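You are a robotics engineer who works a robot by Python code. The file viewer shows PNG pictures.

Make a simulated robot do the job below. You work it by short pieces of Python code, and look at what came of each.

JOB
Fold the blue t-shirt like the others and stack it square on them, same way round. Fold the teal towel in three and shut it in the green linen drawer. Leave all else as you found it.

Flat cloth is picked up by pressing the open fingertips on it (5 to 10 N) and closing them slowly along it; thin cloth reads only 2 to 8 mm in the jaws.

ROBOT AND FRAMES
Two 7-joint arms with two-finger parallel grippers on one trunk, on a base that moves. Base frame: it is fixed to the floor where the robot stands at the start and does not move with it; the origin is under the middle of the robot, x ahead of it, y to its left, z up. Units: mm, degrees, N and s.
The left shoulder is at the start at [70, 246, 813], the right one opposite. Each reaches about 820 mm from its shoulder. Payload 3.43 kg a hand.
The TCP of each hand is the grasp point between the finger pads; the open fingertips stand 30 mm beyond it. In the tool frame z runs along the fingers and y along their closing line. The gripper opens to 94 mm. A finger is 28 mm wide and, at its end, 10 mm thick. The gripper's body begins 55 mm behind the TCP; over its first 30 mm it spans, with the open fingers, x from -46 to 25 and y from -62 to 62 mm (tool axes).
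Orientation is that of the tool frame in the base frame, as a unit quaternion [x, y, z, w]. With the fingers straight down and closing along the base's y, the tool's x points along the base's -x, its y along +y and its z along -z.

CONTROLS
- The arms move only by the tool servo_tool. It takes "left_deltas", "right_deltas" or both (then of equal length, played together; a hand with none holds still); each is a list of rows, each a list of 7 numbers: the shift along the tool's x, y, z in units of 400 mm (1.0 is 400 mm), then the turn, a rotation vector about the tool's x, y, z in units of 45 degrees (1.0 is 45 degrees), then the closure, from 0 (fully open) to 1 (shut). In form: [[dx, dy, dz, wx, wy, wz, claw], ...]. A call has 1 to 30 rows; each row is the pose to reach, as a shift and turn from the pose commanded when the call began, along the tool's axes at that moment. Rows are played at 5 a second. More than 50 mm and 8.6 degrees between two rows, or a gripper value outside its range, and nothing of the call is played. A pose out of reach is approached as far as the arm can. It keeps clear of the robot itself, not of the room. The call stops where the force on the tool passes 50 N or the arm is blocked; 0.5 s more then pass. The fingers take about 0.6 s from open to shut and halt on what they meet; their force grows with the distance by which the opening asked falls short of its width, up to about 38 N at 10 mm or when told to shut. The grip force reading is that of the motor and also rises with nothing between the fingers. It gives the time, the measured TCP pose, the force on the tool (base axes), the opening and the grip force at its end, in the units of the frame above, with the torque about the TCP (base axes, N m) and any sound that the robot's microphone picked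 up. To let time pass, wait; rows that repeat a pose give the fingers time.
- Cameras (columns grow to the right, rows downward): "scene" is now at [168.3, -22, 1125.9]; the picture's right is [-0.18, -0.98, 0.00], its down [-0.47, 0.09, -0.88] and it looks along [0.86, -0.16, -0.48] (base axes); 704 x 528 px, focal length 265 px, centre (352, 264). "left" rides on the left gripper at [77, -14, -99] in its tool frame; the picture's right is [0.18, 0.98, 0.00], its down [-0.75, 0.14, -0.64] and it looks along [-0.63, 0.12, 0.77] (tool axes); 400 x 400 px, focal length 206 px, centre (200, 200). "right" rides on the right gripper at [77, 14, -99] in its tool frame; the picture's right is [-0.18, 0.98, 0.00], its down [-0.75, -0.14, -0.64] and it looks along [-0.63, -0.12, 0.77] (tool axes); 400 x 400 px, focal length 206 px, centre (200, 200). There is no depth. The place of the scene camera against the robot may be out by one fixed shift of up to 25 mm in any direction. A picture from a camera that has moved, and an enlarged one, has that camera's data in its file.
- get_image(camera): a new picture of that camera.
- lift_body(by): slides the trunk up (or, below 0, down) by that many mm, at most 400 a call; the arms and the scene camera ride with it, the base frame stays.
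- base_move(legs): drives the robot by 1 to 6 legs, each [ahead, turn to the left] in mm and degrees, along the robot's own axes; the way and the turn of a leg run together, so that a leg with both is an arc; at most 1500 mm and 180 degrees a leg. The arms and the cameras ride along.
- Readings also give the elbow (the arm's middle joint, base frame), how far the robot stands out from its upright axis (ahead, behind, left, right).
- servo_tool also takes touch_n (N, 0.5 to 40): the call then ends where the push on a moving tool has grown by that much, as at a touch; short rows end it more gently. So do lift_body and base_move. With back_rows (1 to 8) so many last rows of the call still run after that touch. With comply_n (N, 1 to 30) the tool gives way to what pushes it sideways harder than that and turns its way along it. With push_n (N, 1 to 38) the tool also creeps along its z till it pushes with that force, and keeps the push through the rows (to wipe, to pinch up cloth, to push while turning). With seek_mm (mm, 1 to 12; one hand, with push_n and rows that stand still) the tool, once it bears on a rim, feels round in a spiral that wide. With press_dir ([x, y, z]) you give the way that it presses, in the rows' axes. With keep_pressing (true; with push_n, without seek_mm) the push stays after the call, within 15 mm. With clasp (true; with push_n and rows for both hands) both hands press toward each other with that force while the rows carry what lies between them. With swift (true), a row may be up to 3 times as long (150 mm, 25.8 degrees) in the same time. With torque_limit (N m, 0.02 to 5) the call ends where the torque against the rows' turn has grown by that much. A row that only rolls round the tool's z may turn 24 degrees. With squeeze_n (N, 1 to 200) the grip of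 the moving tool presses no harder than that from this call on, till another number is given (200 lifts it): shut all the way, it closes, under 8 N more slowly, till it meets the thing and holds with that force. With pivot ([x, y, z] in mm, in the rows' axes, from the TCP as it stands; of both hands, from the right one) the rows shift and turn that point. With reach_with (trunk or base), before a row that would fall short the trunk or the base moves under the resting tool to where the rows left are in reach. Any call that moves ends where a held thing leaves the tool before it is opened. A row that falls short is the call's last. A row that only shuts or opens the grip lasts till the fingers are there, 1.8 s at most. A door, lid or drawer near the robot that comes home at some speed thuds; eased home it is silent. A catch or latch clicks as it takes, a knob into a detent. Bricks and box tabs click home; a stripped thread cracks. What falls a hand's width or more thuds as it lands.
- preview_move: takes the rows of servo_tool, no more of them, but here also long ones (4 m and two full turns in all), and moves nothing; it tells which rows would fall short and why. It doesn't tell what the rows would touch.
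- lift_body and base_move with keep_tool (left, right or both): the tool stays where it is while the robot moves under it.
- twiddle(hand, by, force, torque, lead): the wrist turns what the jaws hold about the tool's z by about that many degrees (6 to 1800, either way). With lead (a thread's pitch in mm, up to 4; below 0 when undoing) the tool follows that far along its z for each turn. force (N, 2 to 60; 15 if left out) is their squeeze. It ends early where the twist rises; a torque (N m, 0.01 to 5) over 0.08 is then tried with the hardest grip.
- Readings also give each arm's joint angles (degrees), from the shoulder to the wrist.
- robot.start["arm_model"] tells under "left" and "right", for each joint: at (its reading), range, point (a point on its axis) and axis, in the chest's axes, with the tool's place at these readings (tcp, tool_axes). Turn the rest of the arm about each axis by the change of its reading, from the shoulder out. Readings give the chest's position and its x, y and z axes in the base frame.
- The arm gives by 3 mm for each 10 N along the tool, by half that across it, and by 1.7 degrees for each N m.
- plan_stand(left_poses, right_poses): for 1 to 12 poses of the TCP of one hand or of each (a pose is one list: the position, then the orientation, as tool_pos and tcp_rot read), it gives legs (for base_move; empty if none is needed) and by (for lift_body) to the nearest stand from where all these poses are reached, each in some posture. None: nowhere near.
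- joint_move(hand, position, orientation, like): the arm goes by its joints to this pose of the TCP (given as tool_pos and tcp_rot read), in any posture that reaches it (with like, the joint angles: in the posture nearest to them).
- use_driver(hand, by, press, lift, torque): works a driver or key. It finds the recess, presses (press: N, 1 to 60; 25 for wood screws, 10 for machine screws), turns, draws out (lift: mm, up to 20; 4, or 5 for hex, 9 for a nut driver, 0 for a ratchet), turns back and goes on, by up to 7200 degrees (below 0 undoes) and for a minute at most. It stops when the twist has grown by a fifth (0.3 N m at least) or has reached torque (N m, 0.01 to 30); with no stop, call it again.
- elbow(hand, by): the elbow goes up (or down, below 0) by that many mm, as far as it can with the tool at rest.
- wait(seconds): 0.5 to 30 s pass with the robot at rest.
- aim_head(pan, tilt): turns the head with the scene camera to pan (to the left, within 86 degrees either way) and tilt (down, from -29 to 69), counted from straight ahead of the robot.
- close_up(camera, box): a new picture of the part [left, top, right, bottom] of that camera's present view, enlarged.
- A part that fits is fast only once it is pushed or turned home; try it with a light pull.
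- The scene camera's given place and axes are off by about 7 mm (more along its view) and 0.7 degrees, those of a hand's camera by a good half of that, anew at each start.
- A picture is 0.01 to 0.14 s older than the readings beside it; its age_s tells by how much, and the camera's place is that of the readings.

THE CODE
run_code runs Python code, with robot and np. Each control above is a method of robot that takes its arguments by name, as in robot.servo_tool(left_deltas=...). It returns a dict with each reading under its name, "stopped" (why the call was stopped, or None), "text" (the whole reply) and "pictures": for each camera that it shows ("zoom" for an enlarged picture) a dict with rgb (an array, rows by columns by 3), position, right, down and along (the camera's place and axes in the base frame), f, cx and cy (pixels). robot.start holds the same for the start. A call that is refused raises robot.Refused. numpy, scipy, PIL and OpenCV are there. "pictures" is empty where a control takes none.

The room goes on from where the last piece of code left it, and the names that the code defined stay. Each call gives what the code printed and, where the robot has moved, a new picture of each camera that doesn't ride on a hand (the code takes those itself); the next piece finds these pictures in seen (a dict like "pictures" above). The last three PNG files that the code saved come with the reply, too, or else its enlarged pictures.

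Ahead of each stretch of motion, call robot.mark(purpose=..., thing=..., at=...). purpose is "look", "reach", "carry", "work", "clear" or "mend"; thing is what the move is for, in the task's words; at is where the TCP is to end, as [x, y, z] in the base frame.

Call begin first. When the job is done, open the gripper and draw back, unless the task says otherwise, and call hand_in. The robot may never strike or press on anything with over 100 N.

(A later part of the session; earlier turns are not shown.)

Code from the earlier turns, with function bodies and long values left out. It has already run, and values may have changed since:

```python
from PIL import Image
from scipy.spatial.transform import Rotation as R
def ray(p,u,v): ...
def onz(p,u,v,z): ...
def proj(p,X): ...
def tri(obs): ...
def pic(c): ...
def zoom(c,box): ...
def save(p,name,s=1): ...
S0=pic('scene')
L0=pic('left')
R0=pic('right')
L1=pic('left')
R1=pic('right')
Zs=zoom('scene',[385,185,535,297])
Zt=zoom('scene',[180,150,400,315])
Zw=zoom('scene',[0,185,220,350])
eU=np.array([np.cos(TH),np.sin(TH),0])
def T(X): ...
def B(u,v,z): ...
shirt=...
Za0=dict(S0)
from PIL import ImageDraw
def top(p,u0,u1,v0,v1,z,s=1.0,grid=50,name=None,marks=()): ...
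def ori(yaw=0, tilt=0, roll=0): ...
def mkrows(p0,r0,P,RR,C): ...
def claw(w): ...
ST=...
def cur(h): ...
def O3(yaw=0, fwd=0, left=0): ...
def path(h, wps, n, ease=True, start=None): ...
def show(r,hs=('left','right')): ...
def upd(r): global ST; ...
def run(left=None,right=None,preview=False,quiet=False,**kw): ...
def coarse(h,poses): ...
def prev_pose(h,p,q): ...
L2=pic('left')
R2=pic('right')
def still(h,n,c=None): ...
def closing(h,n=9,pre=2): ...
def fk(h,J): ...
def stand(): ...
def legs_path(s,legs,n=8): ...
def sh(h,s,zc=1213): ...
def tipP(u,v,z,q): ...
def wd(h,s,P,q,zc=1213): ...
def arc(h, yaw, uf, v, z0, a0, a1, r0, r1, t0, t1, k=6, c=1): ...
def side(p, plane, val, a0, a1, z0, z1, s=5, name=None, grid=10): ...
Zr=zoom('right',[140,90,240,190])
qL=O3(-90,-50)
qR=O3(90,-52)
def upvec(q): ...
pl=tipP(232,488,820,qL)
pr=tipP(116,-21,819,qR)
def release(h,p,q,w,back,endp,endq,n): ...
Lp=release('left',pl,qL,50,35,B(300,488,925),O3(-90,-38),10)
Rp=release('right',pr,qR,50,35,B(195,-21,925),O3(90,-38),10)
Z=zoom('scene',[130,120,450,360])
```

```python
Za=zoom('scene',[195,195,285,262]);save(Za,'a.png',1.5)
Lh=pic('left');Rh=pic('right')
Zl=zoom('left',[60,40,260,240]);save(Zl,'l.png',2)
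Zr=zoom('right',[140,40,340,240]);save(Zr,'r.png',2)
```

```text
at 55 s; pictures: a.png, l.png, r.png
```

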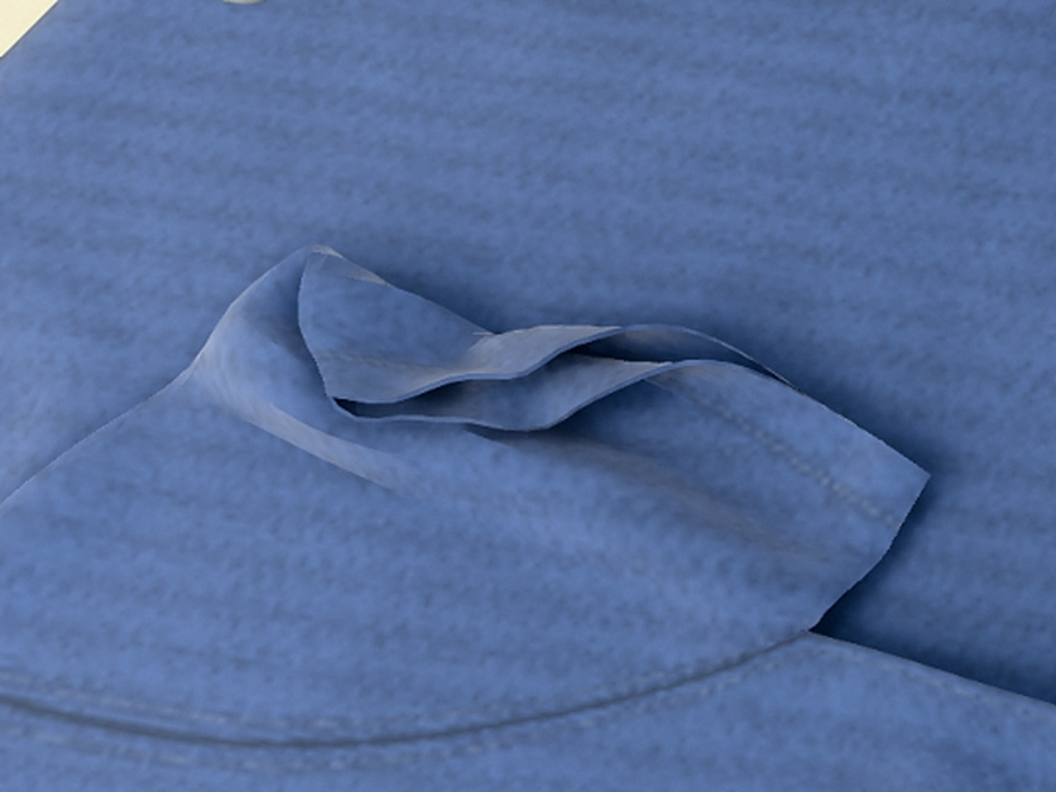

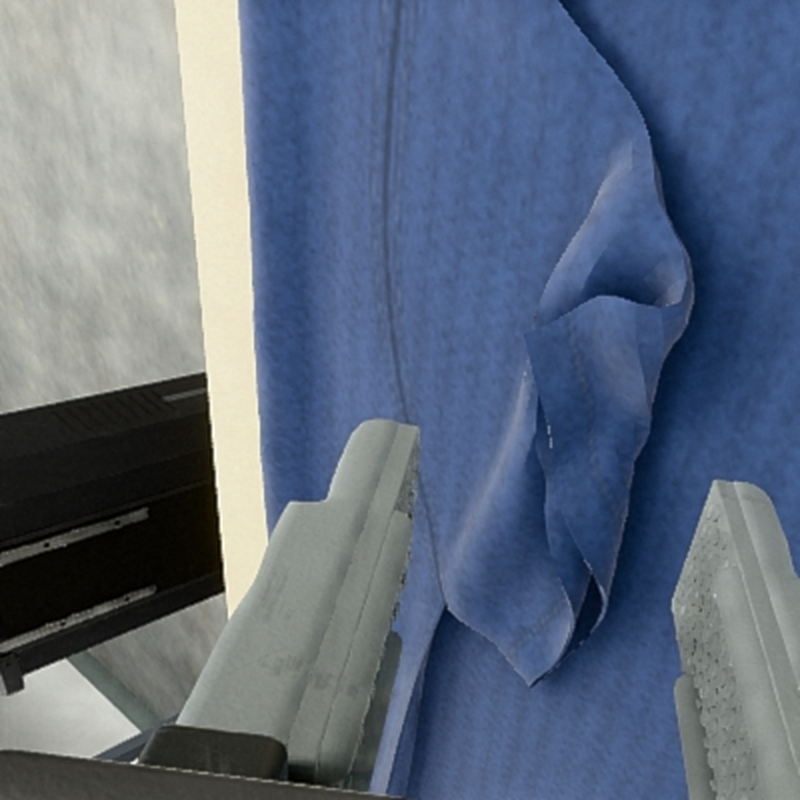

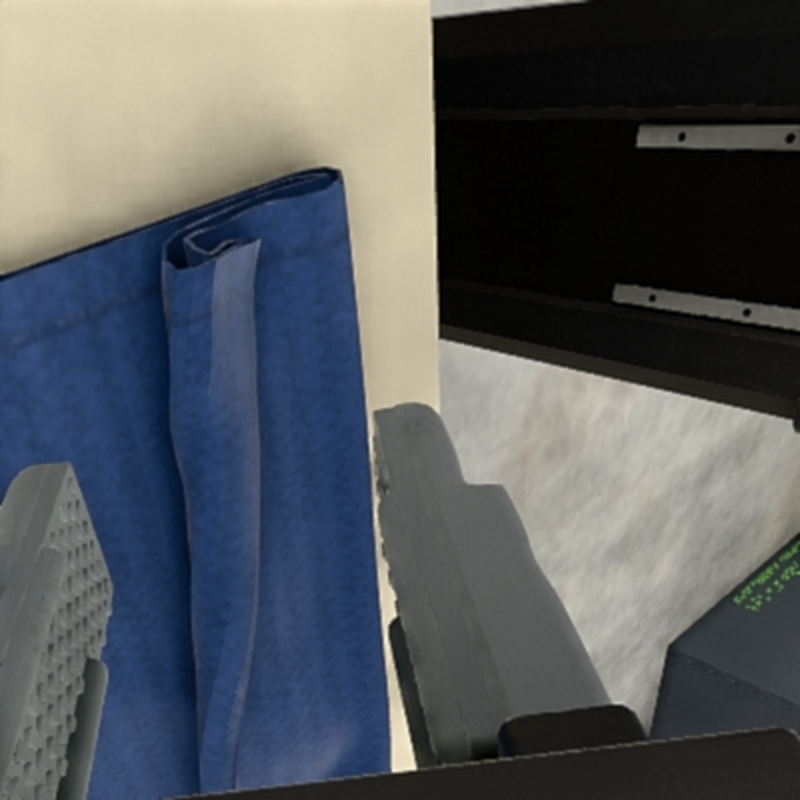

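```python
def TT(obs):
    X,e=tri(obs);return T(X),e
print('sleeve tip',TT([(Za,335/1.5,401/1.5),(Zl,526/2,333/2)]))
print('sleeve crest',TT([(Za,315/1.5,247/1.5),(Zl,690/2,305/2)]))
print('sleeve low',TT([(Za,929/1.5,476/1.5),(Zl,532/2,686/2)]))
print('hem lip corner',TT([(Z,921/1.5,607/1.5),(Zr,260/2,240/2)]))
print('hem lip crest',TT([(Z,927/1.5,570/1.5),(Zr,166/2,262/2)]))
print('hem fold corner',TT([(Z,926/1.5,658/1.5),(Zr,341/2,172/2)]))
Zb=zoom('scene',[345,260,435,327]);save(Zb,'a.png',1.5)
```

```text
sleeve tip (array([212. , 490.4, 834.3]), [6.4, 6.4])
sleeve crest (array([254.9, 513.2, 830.6]), [7.5, 7.5])
sleeve low (array([228.1, 358. , 816.1]), [5.5, 5.5])
hem lip corner (array([ 95.1, -32.5, 810.4]), [2.8, 2.8])
hem lip crest (array([125.8, -35.2, 808.3]), [3.5, 3.5])
hem fold corner (array([ 58.3, -40.5, 805.9]), [2.5, 2.5])
at 55 s; pictures: a.png
```

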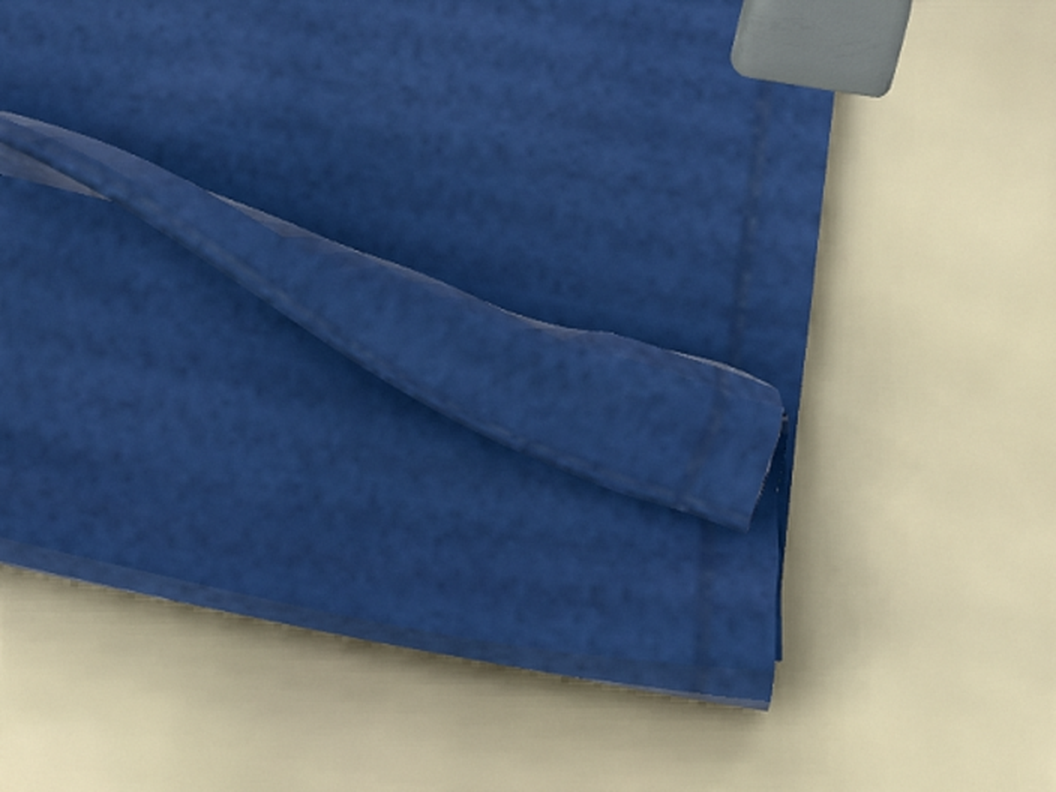

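```python
from scipy.optimize import least_squares
Zb0=dict(S0);Zb0.update(f=265.4*704/240,cx=(352-120)*704/240,cy=(264-177.5)*704/240)
Snow=pic('scene');Ztw=zoom('scene',[0,110,220,275]);save(Ztw,'a.png',1.5)
OBS=[]
def ob(cam,p,name,x,y,s,sig=0.6): OBS.append((cam,p,name,x/s,y/s,sig))
for k,(x,y) in shirt.items(): ob('scene',Zt,k,x,y,1.5,1.5)
for k,(x,y) in {'t_fl':(445,59),'t_fr':(805,62),'t_nr':(474,535)}.items(): ob('scene',Zw,k,x,y,1.5,1.5)
for k,(x,y) in {'nsl_tip':(71,421),'nsl_low':(351,349),'n_pit':(352,313),'n_neck':(145,204),'f_neck':(237,146),'fsl_tip':(475,73),'fsl_low':(550,91),'f_pit':(526,103),'t_fr':(127,130)}.items(): ob('scene',Zb0,k,x,y,1,2)
ob('scene',S0,'n_hem',870,583,2)
for k,(x,y) in {'n_hem':(52,155),'f_hem':(63,382),'nsl_tip':(397,231),'nsl_low':(307,241),'n_pit':(311,266),'n_neck':(406,387),'f_neck':(378,432),'fsl_low':(237,449),'t_fr':(432,460)}.items(): ob('left',L1,k,x,y,2,0.8)
for k,(x,y) in {'n_hem':(338,308),'f_hem':(341,479),'nsl_tip':(648,263)}.items(): ob('right',R1,k,x,y,2,0.8)
ob('left',L2,'nsl_tip',331,262,2,1);ob('left',L2,'nsl_low',441,478,2,1);ob('right',R2,'n_hem',441,203,2,1);ob('left',L0,'nsl_tip',394,362,2,1);ob('right',R0,'n_hem',294,478,2,1)
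ZPRI={k:(803.5,1.5) for k in shirt};ZPRI.update({k:(805,3) for k in ('t_fl','t_fr','t_nr')});ZPRI['n_neck']=ZPRI['f_neck']=(806,4);ZPRI['nsl_tip']=ZPRI['nsl_low']=(805,2.5)
for nm,(a,b) in {'q1':((Za,335,401),(Zl,526,333)),'q3':((Za,929,476),(Zl,532,686))}.items():
    ob('scene',a[0],nm,a[1],a[2],1.5,3);ob('left',b[0],nm,b[1],b[2],2,2)
ob('scene',Zb,'q4',749,529,1.5,3);ob('right',Zr,'q4',260,240,2,2)
ob('scene',Zb,'q5',769,710,1.5,6);ob('right',Zr,'q5',341,172,2,3)
CAL={'scene':np.zeros(9),'left':np.zeros(6),'right':np.zeros(6)}
def fix(cam,p,c=None):
    c=CAL[cam] if c is None else c
    M=np.array([p['right'],p['down'],p['along']]).T
    M2=M@R.from_rotvec(c[3:6],degrees=True).as_matrix()
    q=dict(p);pos=np.array(p['position'])+M@c[:3]
    if cam=='scene': pos=pos+R.from_euler('z',p.get('hd',0),degrees=True).apply(c[6:9])
    q.update(position=pos,right=M2[:,0],down=M2[:,1],along=M2[:,2]);return q
for p in (Za,Zb,Z,Ztw,Snow): p['hd']=ST['robot x, y, heading'][2]
FIXED={}
def fit():
    names=sorted({o[2] for o in OBS if o[2] not in FIXED})
    X0=[]
    for n in names:
        oo=[(o[1],o[3],o[4]) for o in OBS if o[2]==n]
        X0.append(onz(*oo[0],ZPRI[n][0]) if n in ZPRI else tri(oo)[0])
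    def res(x):
        c={'scene':x[:9],'left':x[9:15],'right':x[15:21]};X=dict(zip(names,x[21:].reshape(-1,3)));X.update(FIXED)
        r=list(x[:21]/np.array([4,4,7,.5,.5,.5,10,10,10]+[2.5,2.5,4,.3,.3,.3]*2))
        for cam,p,n,u,v,s in OBS: r+=list((proj(fix(cam,p,c[cam]),X[n])-[u,v])/s)
        for n in names:
            if n in ZPRI: r.append((X[n][2]-ZPRI[n][0])/ZPRI[n][1])
        return np.array(r)
    s=least_squares(res,np.r_[np.zeros(21),np.ravel(X0)],loss='soft_l1')
    CAL.update(scene=s.x[:9],left=s.x[9:15],right=s.x[15:21])
    rr=res(s.x)[21:21+2*len(OBS)].reshape(-1,2)
    print('rms',np.sqrt((rr**2).mean()),[(o[0],o[2],r_.round(1)) for o,r_ in zip(OBS,rr) if np.abs(r_).max()>2])
    for k in CAL: print(k,np.round(CAL[k],2).tolist())
    return dict(zip(names,s.x[21:].reshape(-1,3)))
X=fit()
for k in X: print(k,T(X[k]))
def overlay(cam,p,h,name,s=1.5,st=None):
    st=st or ST;p=fix(cam,p);im=Image.fromarray(p['rgb']);im=im.resize((int(im.width*s),int(im.height*s)),Image.LANCZOS);d=ImageDraw.Draw(im)
    for hh in h:
        P=np.array(st[hh+'_tool_pos']);q=R.from_quat(st[hh+'_tcp_rot']);w=st[hh+'_gripper_width']/2
        for sg in (1,-1):
            c=[P+q.apply([x,sg*y,30]) for x,y in ((-14,w),(14,w),(14,w+10),(-14,w+10),(-14,w))]
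            d.line([tuple(proj(p,a)*s) for a in c],fill=(255,0,0))
    im.save(name)
overlay('scene',Z,['left','right'],'b.png',2)
overlay('left',Zl,['left'],'l.png',2)
```

```text
rms 0.4466713851511915 []
scene [4.56, -1.66, 6.04, -0.32, -0.45, 0.15, 5.48, -9.74, -7.48]
left [-0.28, -0.84, -0.04, 0.3, -0.05, -0.19]
right [1.06, 0.78, 1.1, 0.17, 0.01, -0.2]
f_hem [ 640.9 -122.4  803.6]
f_neck [467.3 576.7 805.6]
f_pit [642.5 292.1 803.6]
f_sh [606.1 516.5 803.5]
fsl_low [691.  272.7 803.8]
fsl_tip [775.8 403.8 803.6]
n_hem [ 148.4 -122.4  803.1]
n_neck [314.4 576.6 805.5]
n_pit [145.2 293.3 803.6]
n_sh [183.1 518.5 803.5]
nsl_low [100.8 273.5 804.4]
nsl_tip [ 16.3 408.3 804.7]
q1 [210.6 484.2 827. ]
q3 [225.7 349.3 808.7]
q4 [ 94.1 -35.5 812.1]
q5 [ 58.1 -43.5 808. ]
t_fl [ 510.6 1039.   805. ]
t_fr [504.8 737.5 805.2]
t_nr [ 55.2 745.5 805. ]
at 55 s; pictures: a.png, b.png, l.png
```

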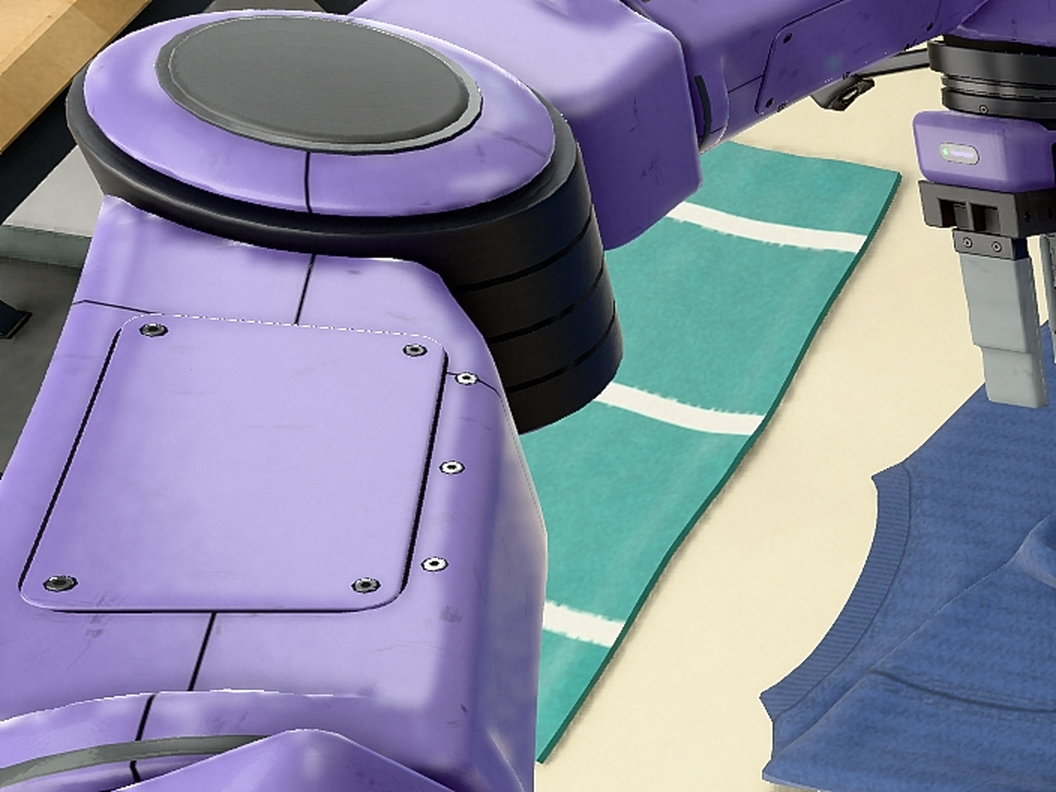

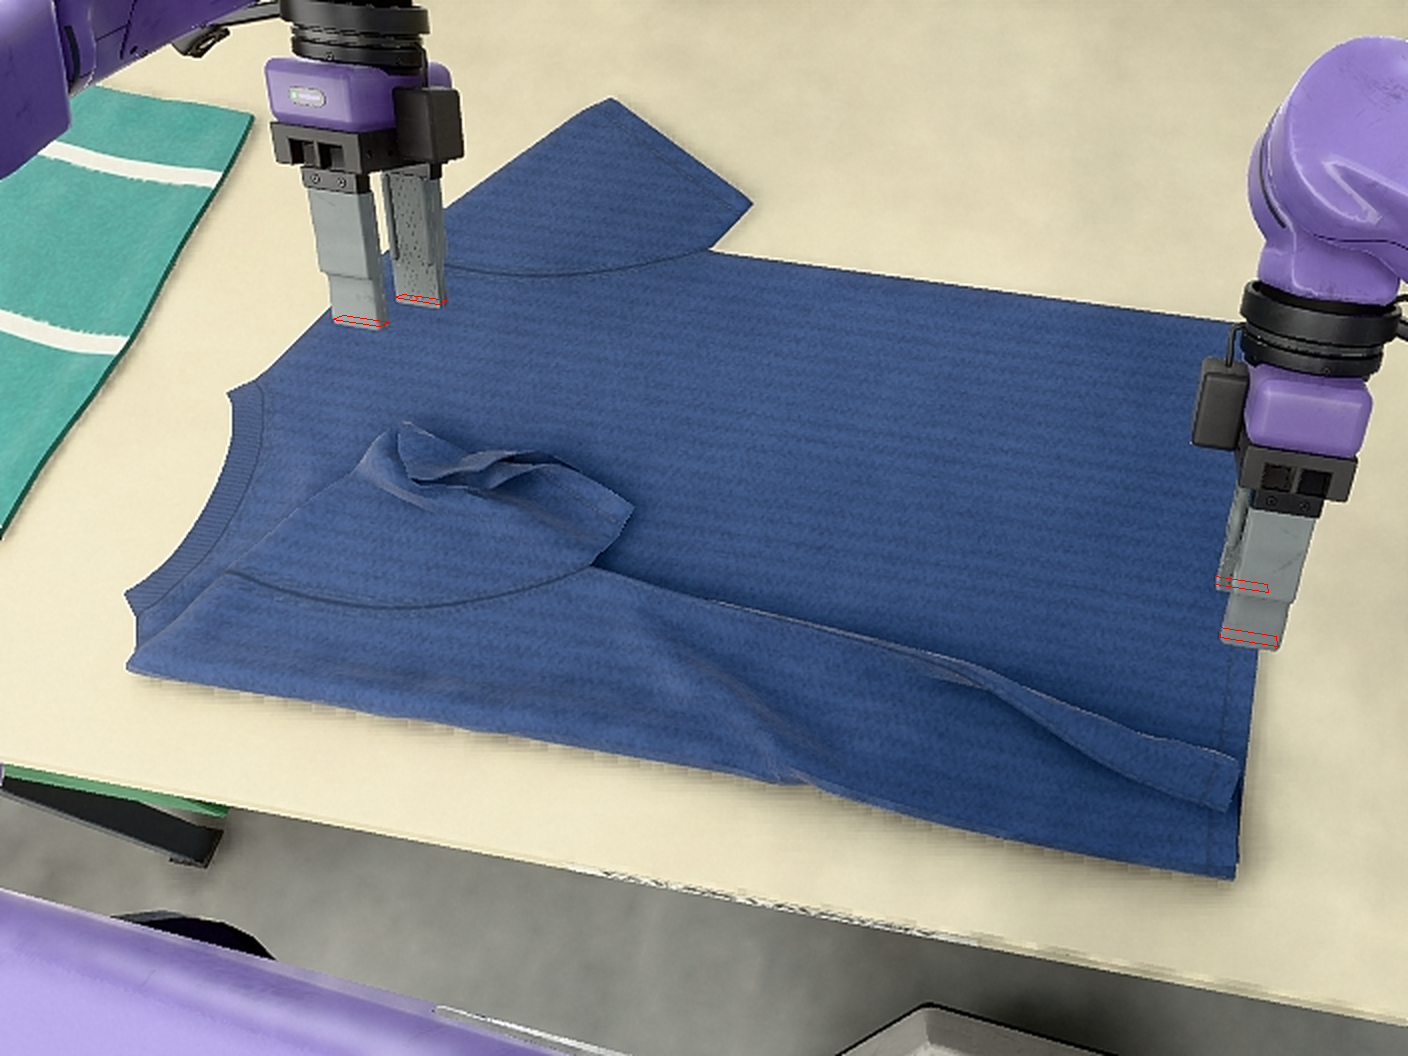

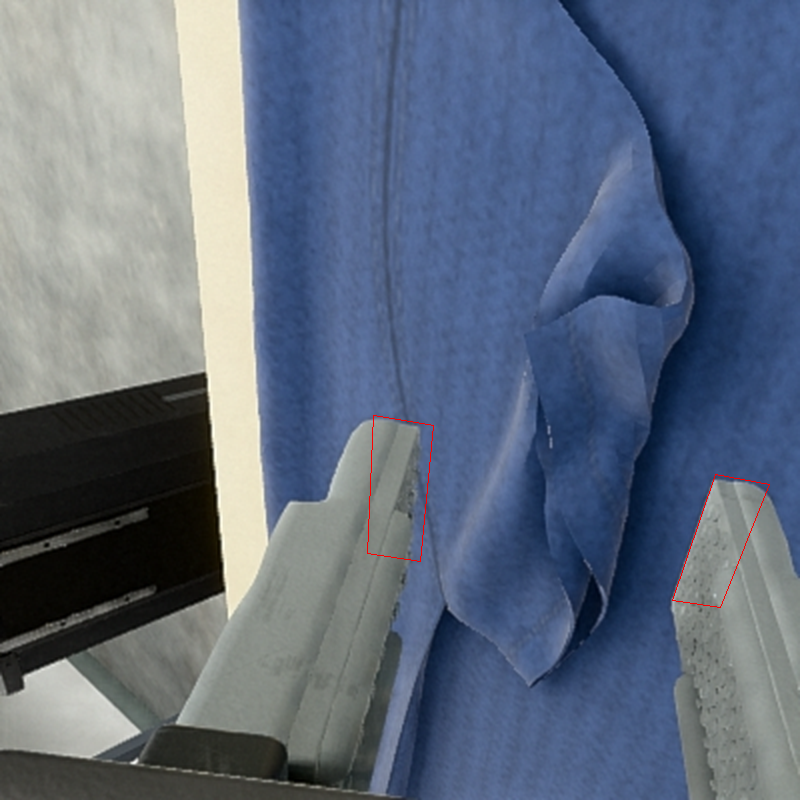

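```python
def pic(c):
    p=dict(robot.get_image(camera=c)['pictures'][c]);p['hd']=ST['robot x, y, heading'][2];return fix(c,p)
def zoom(c,box):
    p=dict(robot.close_up(camera=c,box=box)['pictures']['zoom']);p['hd']=ST['robot x, y, heading'][2];return fix(c,p)
Zs_=fix('scene',Zs);Za0_=fix('scene',Za0)
print('nearR corner',TT([(Za0_,653,307),(Zs_,899/1.5,573/1.5)]))
print('collar R',TT([(Za0_,577,360),(Zs_,768/1.5,668/1.5)]))
print('collar L',TT([(Za0_,289,352),(Zs_,403/1.5,675/1.5)]))
print('bot collar R',TT([(Za0_,546,420),(Zs_,729/1.5,724/1.5)]))
print('farR',TT([(Za0_,352,114),(Zs_,672/1.5,95/1.5)]))
print('A',TT([(Za0_,433,205),(Zs_,703/1.5,353/1.5)]))
top(Zs_,0,500,-550,-100,853,2,name='a.png')
Z=zoom('scene',[130,120,450,360]);top(Z,-50,650,-100,750,804,1.5,name='b.png')
Zk=zoom('scene',[455,180,625,345]);save(Zk,'c.png',1.5)
```

```text
nearR corner (array([ 124.9, -457.8,  854.9]), [0.1, 0.1])
collar R (array([  86.4, -396.2,  843.1]), [0.4, 0.4])
collar L (array([  84.2, -249.1,  841.9]), [0.6, 0.6])
bot collar R (array([  85. , -396.1,  803.4]), [0.2, 0.2])
farR (array([ 428.4, -451.8,  857.9]), [0.4, 0.4])
A (array([ 249.1, -414.2,  856. ]), [0.4, 0.4])
at 55 s; pictures: a.png, b.png, c.png
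```

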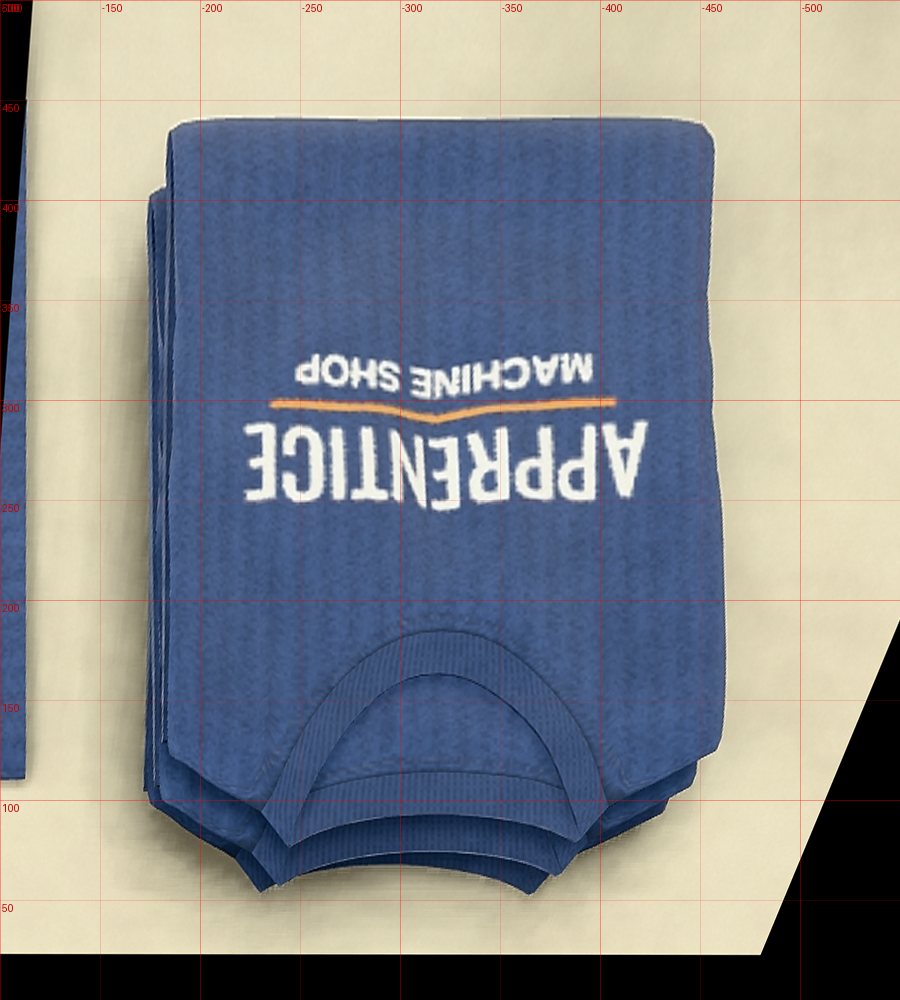

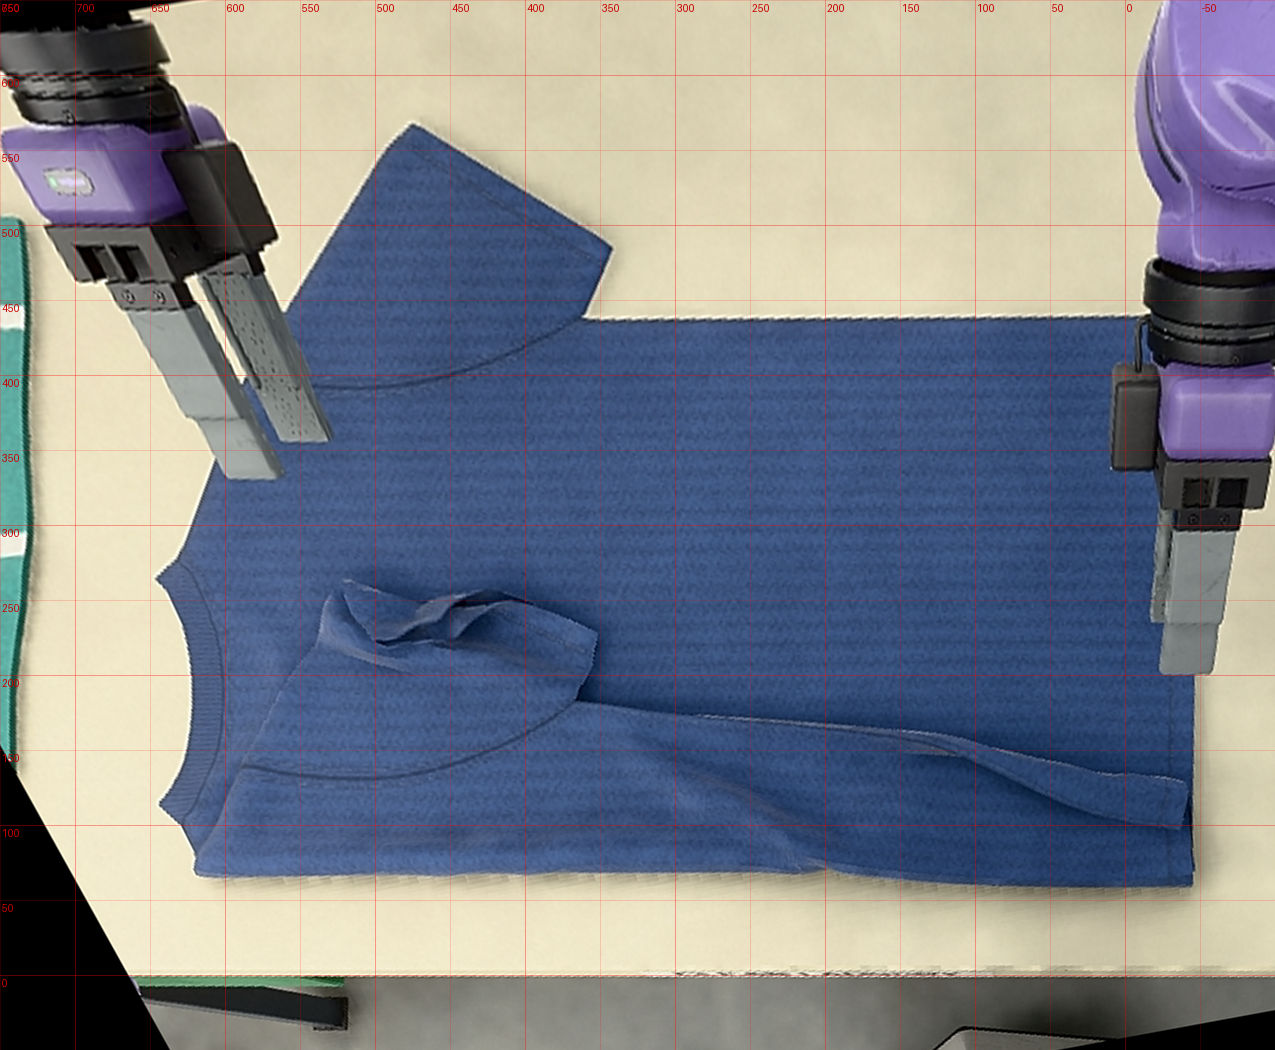

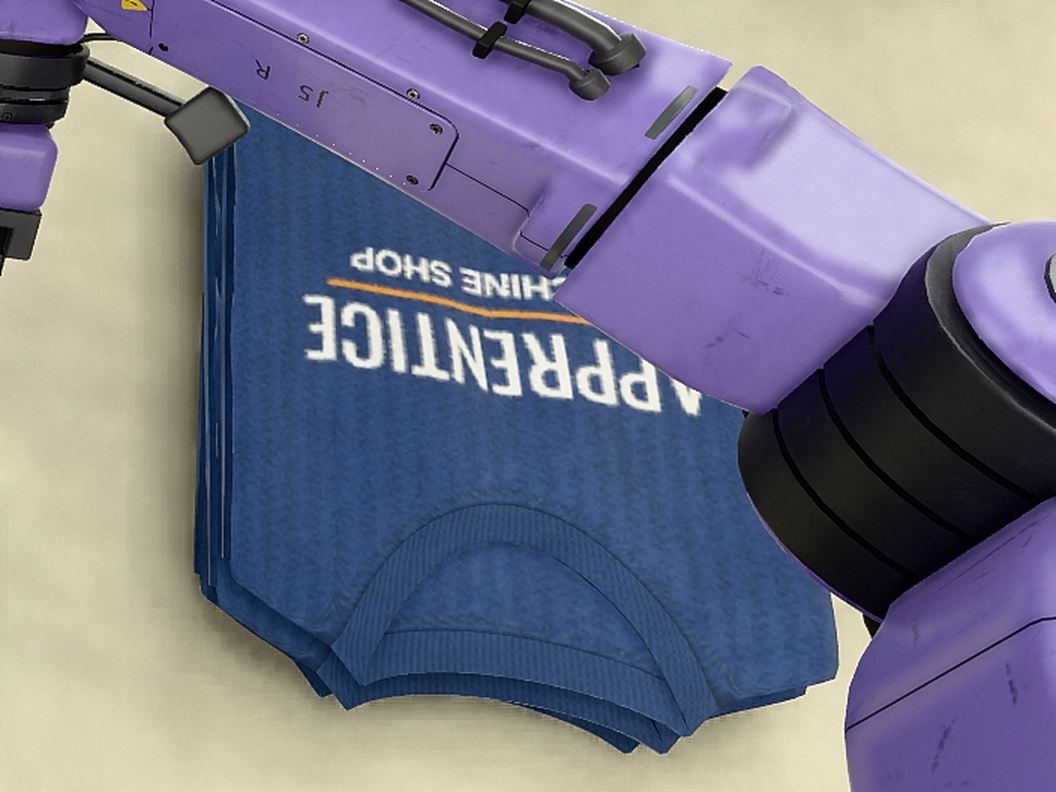

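```python
robot.mark(purpose="work",thing="blue t-shirt: smooth the sleeve tip and hem rim",at=list(B(325,478,841)))
qL=O3(-90);qR=O3(90)
Lp=path('left',[(0.55,B(195,482,895),qL,.97),(0.8,B(178,482,862),qL,.97),(1,B(180,482,843),qL,.97)],10)
Rp=path('right',[(0.55,B(92,-5,890),qR,.97),(0.8,B(79,-5,860),qR,.97),(1,B(79,-5,841),qR,.97)],10)
Lp2=path('left',[(0.8,B(318,474,840),qL,.97),(1,B(340,474,875),qL,.97)],13,start=(Lp[0][-1],qL));Lp2=(Lp2[0],Lp2[1],[.97]*13)
Rp2=path('right',[(0.8,B(178,-5,839),qR,.97),(1,B(200,-5,875),qR,.97)],13,start=(Rp[0][-1],qR));Rp2=(Rp2[0],Rp2[1],[.97]*13)
def cat(*a): return tuple(sum((list(x[i]) for x in a),[]) for i in range(3))
Lp=cat(Lp,Lp2);Rp=cat(Rp,Rp2)
print(np.array([T(p) for p in Rp[0]]).T)
run(left=Lp,right=Rp,preview=True)
```

```text
[[182.4 165.6 142.6 117.   96.4  84.3  79.   79.   79.   79.   83.4  89.   97.  107.7 120.7 135.2 150.  163.9 175.9 185.2 191.9 196.5 200. ]
 [-18.5 -15.6 -11.7  -7.7  -5.2  -4.9  -5.   -5.   -5.   -5.   -5.   -5.   -5.   -5.   -5.   -5.   -5.   -5.   -5.   -5.   -5.   -5.   -5. ]
 [924.2 921.6 916.2 907.  894.3 878.  861.  850.8 844.8 841.  840.8 840.5 840.1 839.8 839.4 839.2 839.1 839.  839.  844.7 857.2 867.5 875. ]]
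every row is in reach
at 55 s; pictures: scene
```

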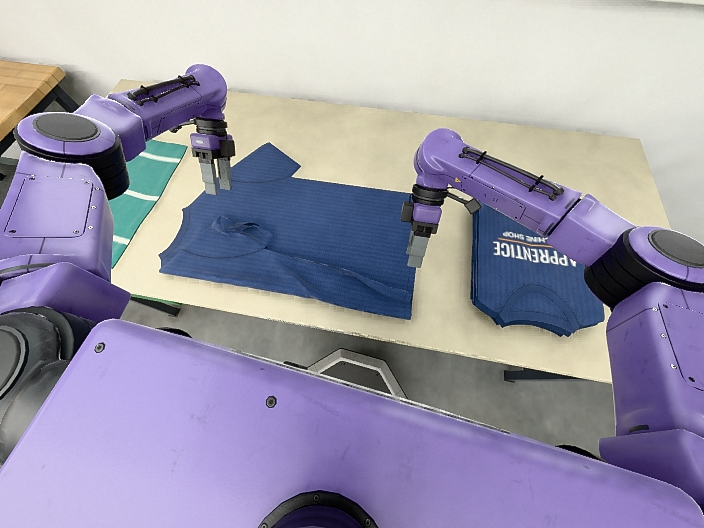

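```python
r=run(left=Lp,right=Rp)
Z=zoom('scene',[130,120,450,360]);save(Z,'a.png',1.5)
save(pic('left'),'l.png',2);save(pic('right'),'r.png',2)
```

```text
Traceback (most recent call last):
  File "code31", line 2, in <module>
    r=run(left=Lp,right=Rp)
  File "code9", line 36, in run
    r=upd(robot.servo_tool(**a,**kw))
          ~~~~~~~~~~~~~~~~^^^^^^^^^^
Refused: row 4 steps farther than a row can; nothing moved
at 55 s; pictures: scene
```

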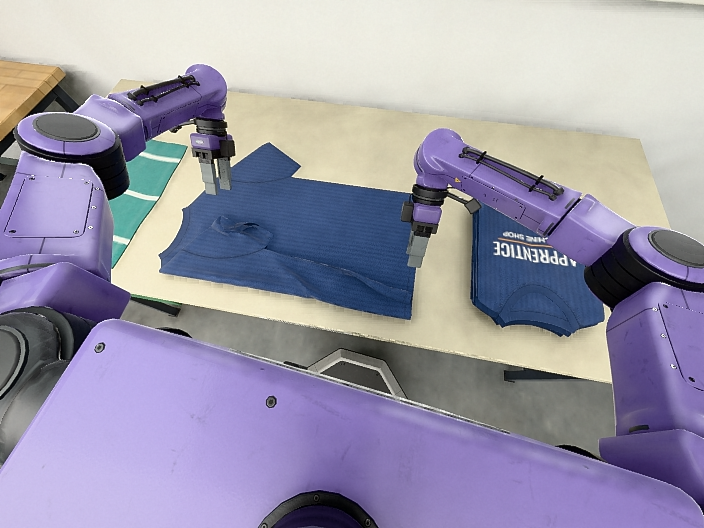

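```python
Lp=path('left',[(0.55,B(195,482,895),O3(-90,-6),.97),(0.8,B(178,482,862),qL,.97),(1,B(180,482,843),qL,.97)],12)
Rp=path('right',[(0.55,B(92,-5,890),O3(90,-6),.97),(0.8,B(79,-5,860),qR,.97),(1,B(79,-5,841),qR,.97)],12)
Lp=cat(Lp,Lp2);Rp=cat(Rp,Rp2)
r=run(left=Lp,right=Rp)
Z=zoom('scene',[130,120,450,360]);save(Z,'a.png',1.5)
save(pic('left'),'l.png',2);save(pic('right'),'r.png',2)
```

```text
left uvz [340.1 474.6 874.6] F [-0.4, -0.9, -0.5] w 2.7 gf 0.1 J [88.2, 62.5, 67.3, 76.6, -62.8, -78.0, -50.0] elb [  37.9  540.  1197. ]
right uvz [200.6  -4.7 874.3] F [0.7, -0.2, 0.2] w 2.7 gf 0.0 J [66.1, 27.1, 91.8, 100.8, -80.2, -102.9, 11.7] elb [  60.9 -306.9 1105. ]
t 60.2 chest z 1213.8 ["left joints allow a turn about the tool's z of: [120.0, -290.0]", "right joints allow a turn about the tool's z of: [160.0, -180.0]"]
at 60 s; pictures: scene, a.png, l.png, r.png
```

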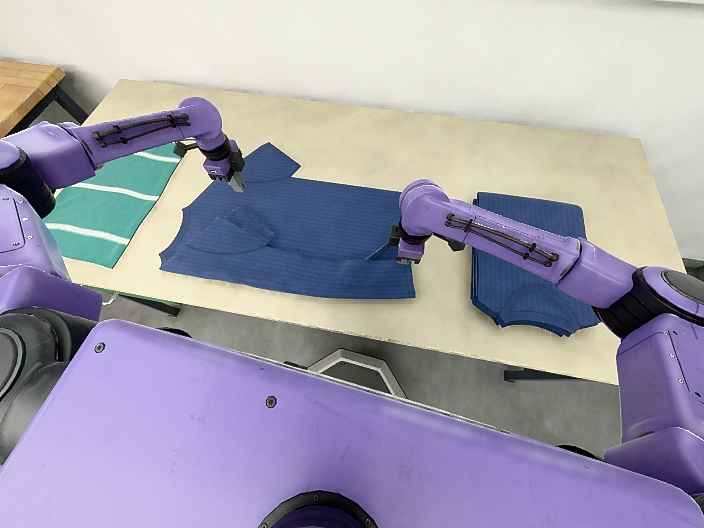

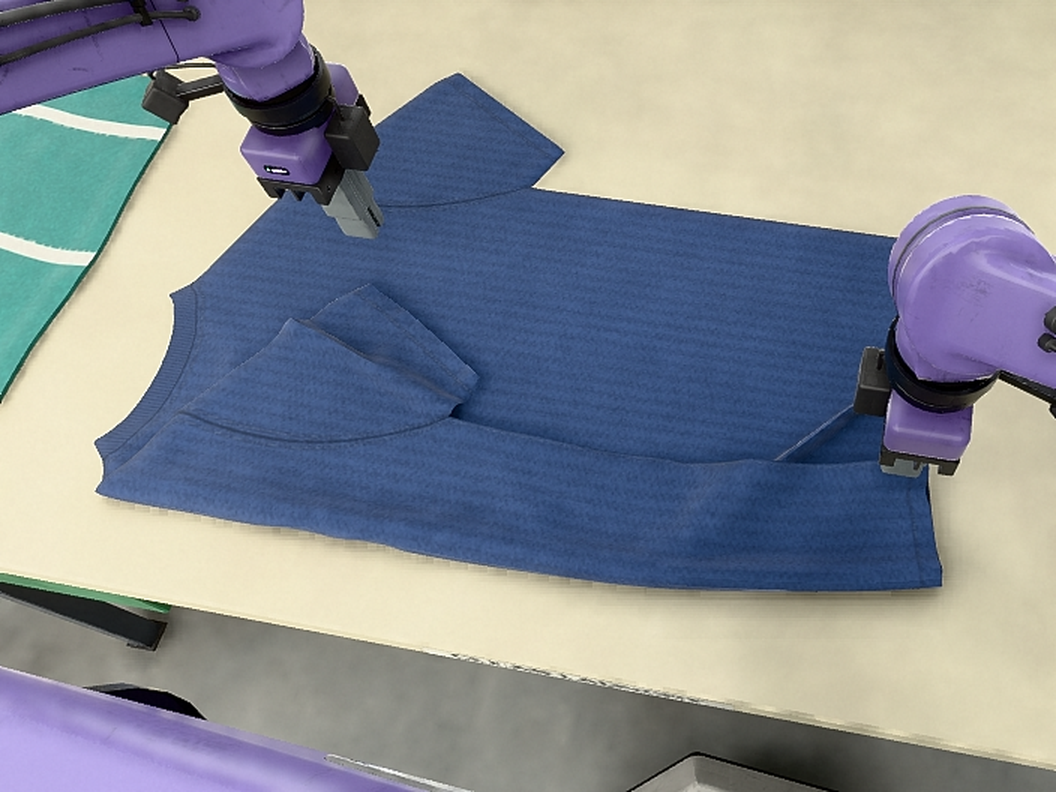

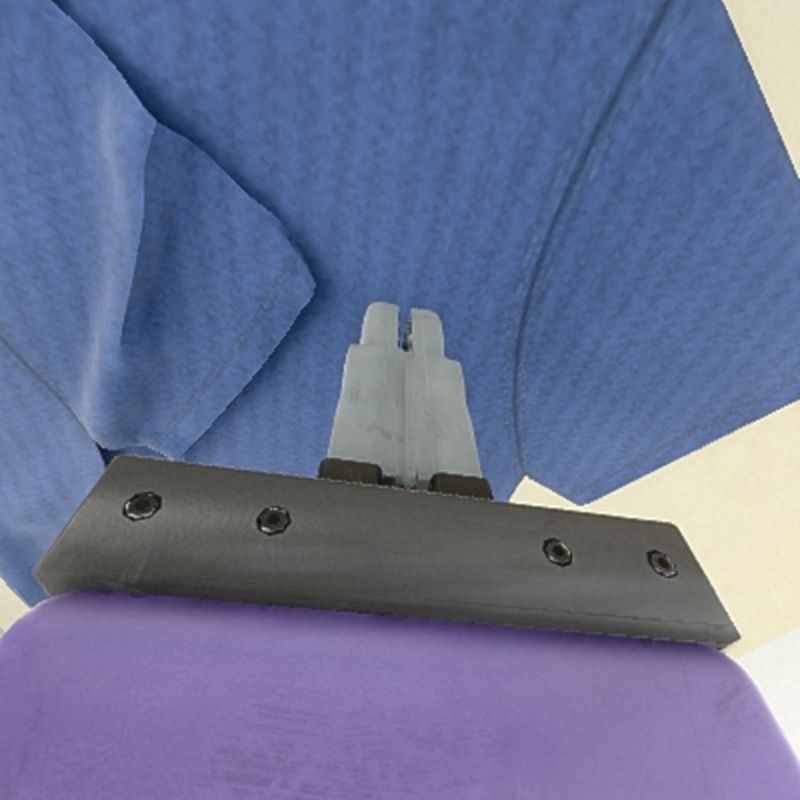

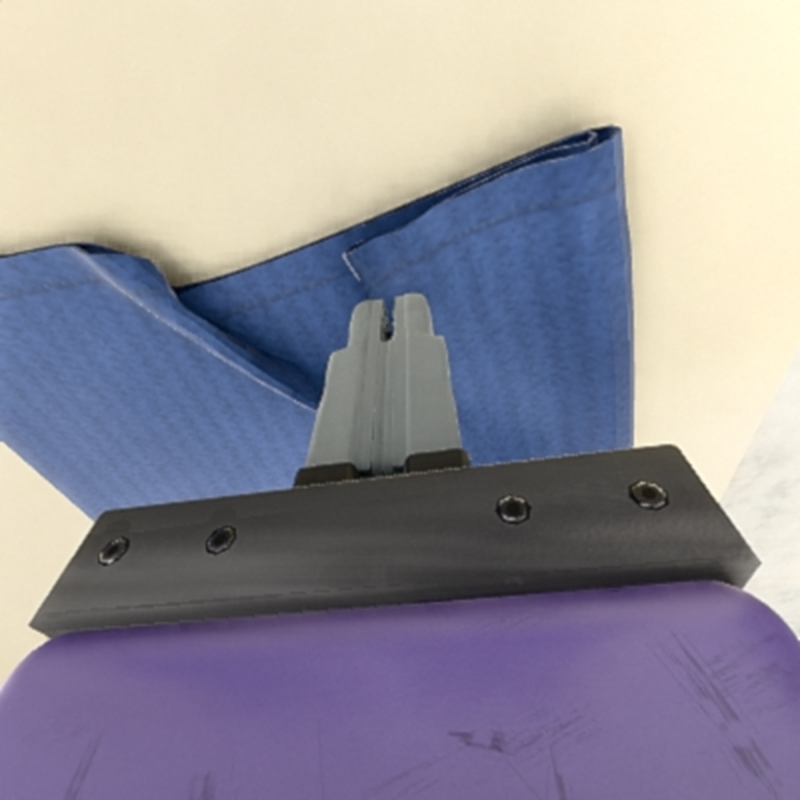

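```python
top(Z,-50,650,-100,750,806,1.5,name='b.png')
Rh=pic('right');top(Rh,50,400,-130,170,805,2.5,name='a.png')
Zr=zoom('right',[0,40,330,240]);save(Zr,'r.png',3)
```

```text
at 60 s; pictures: b.png, a.png, r.png
```

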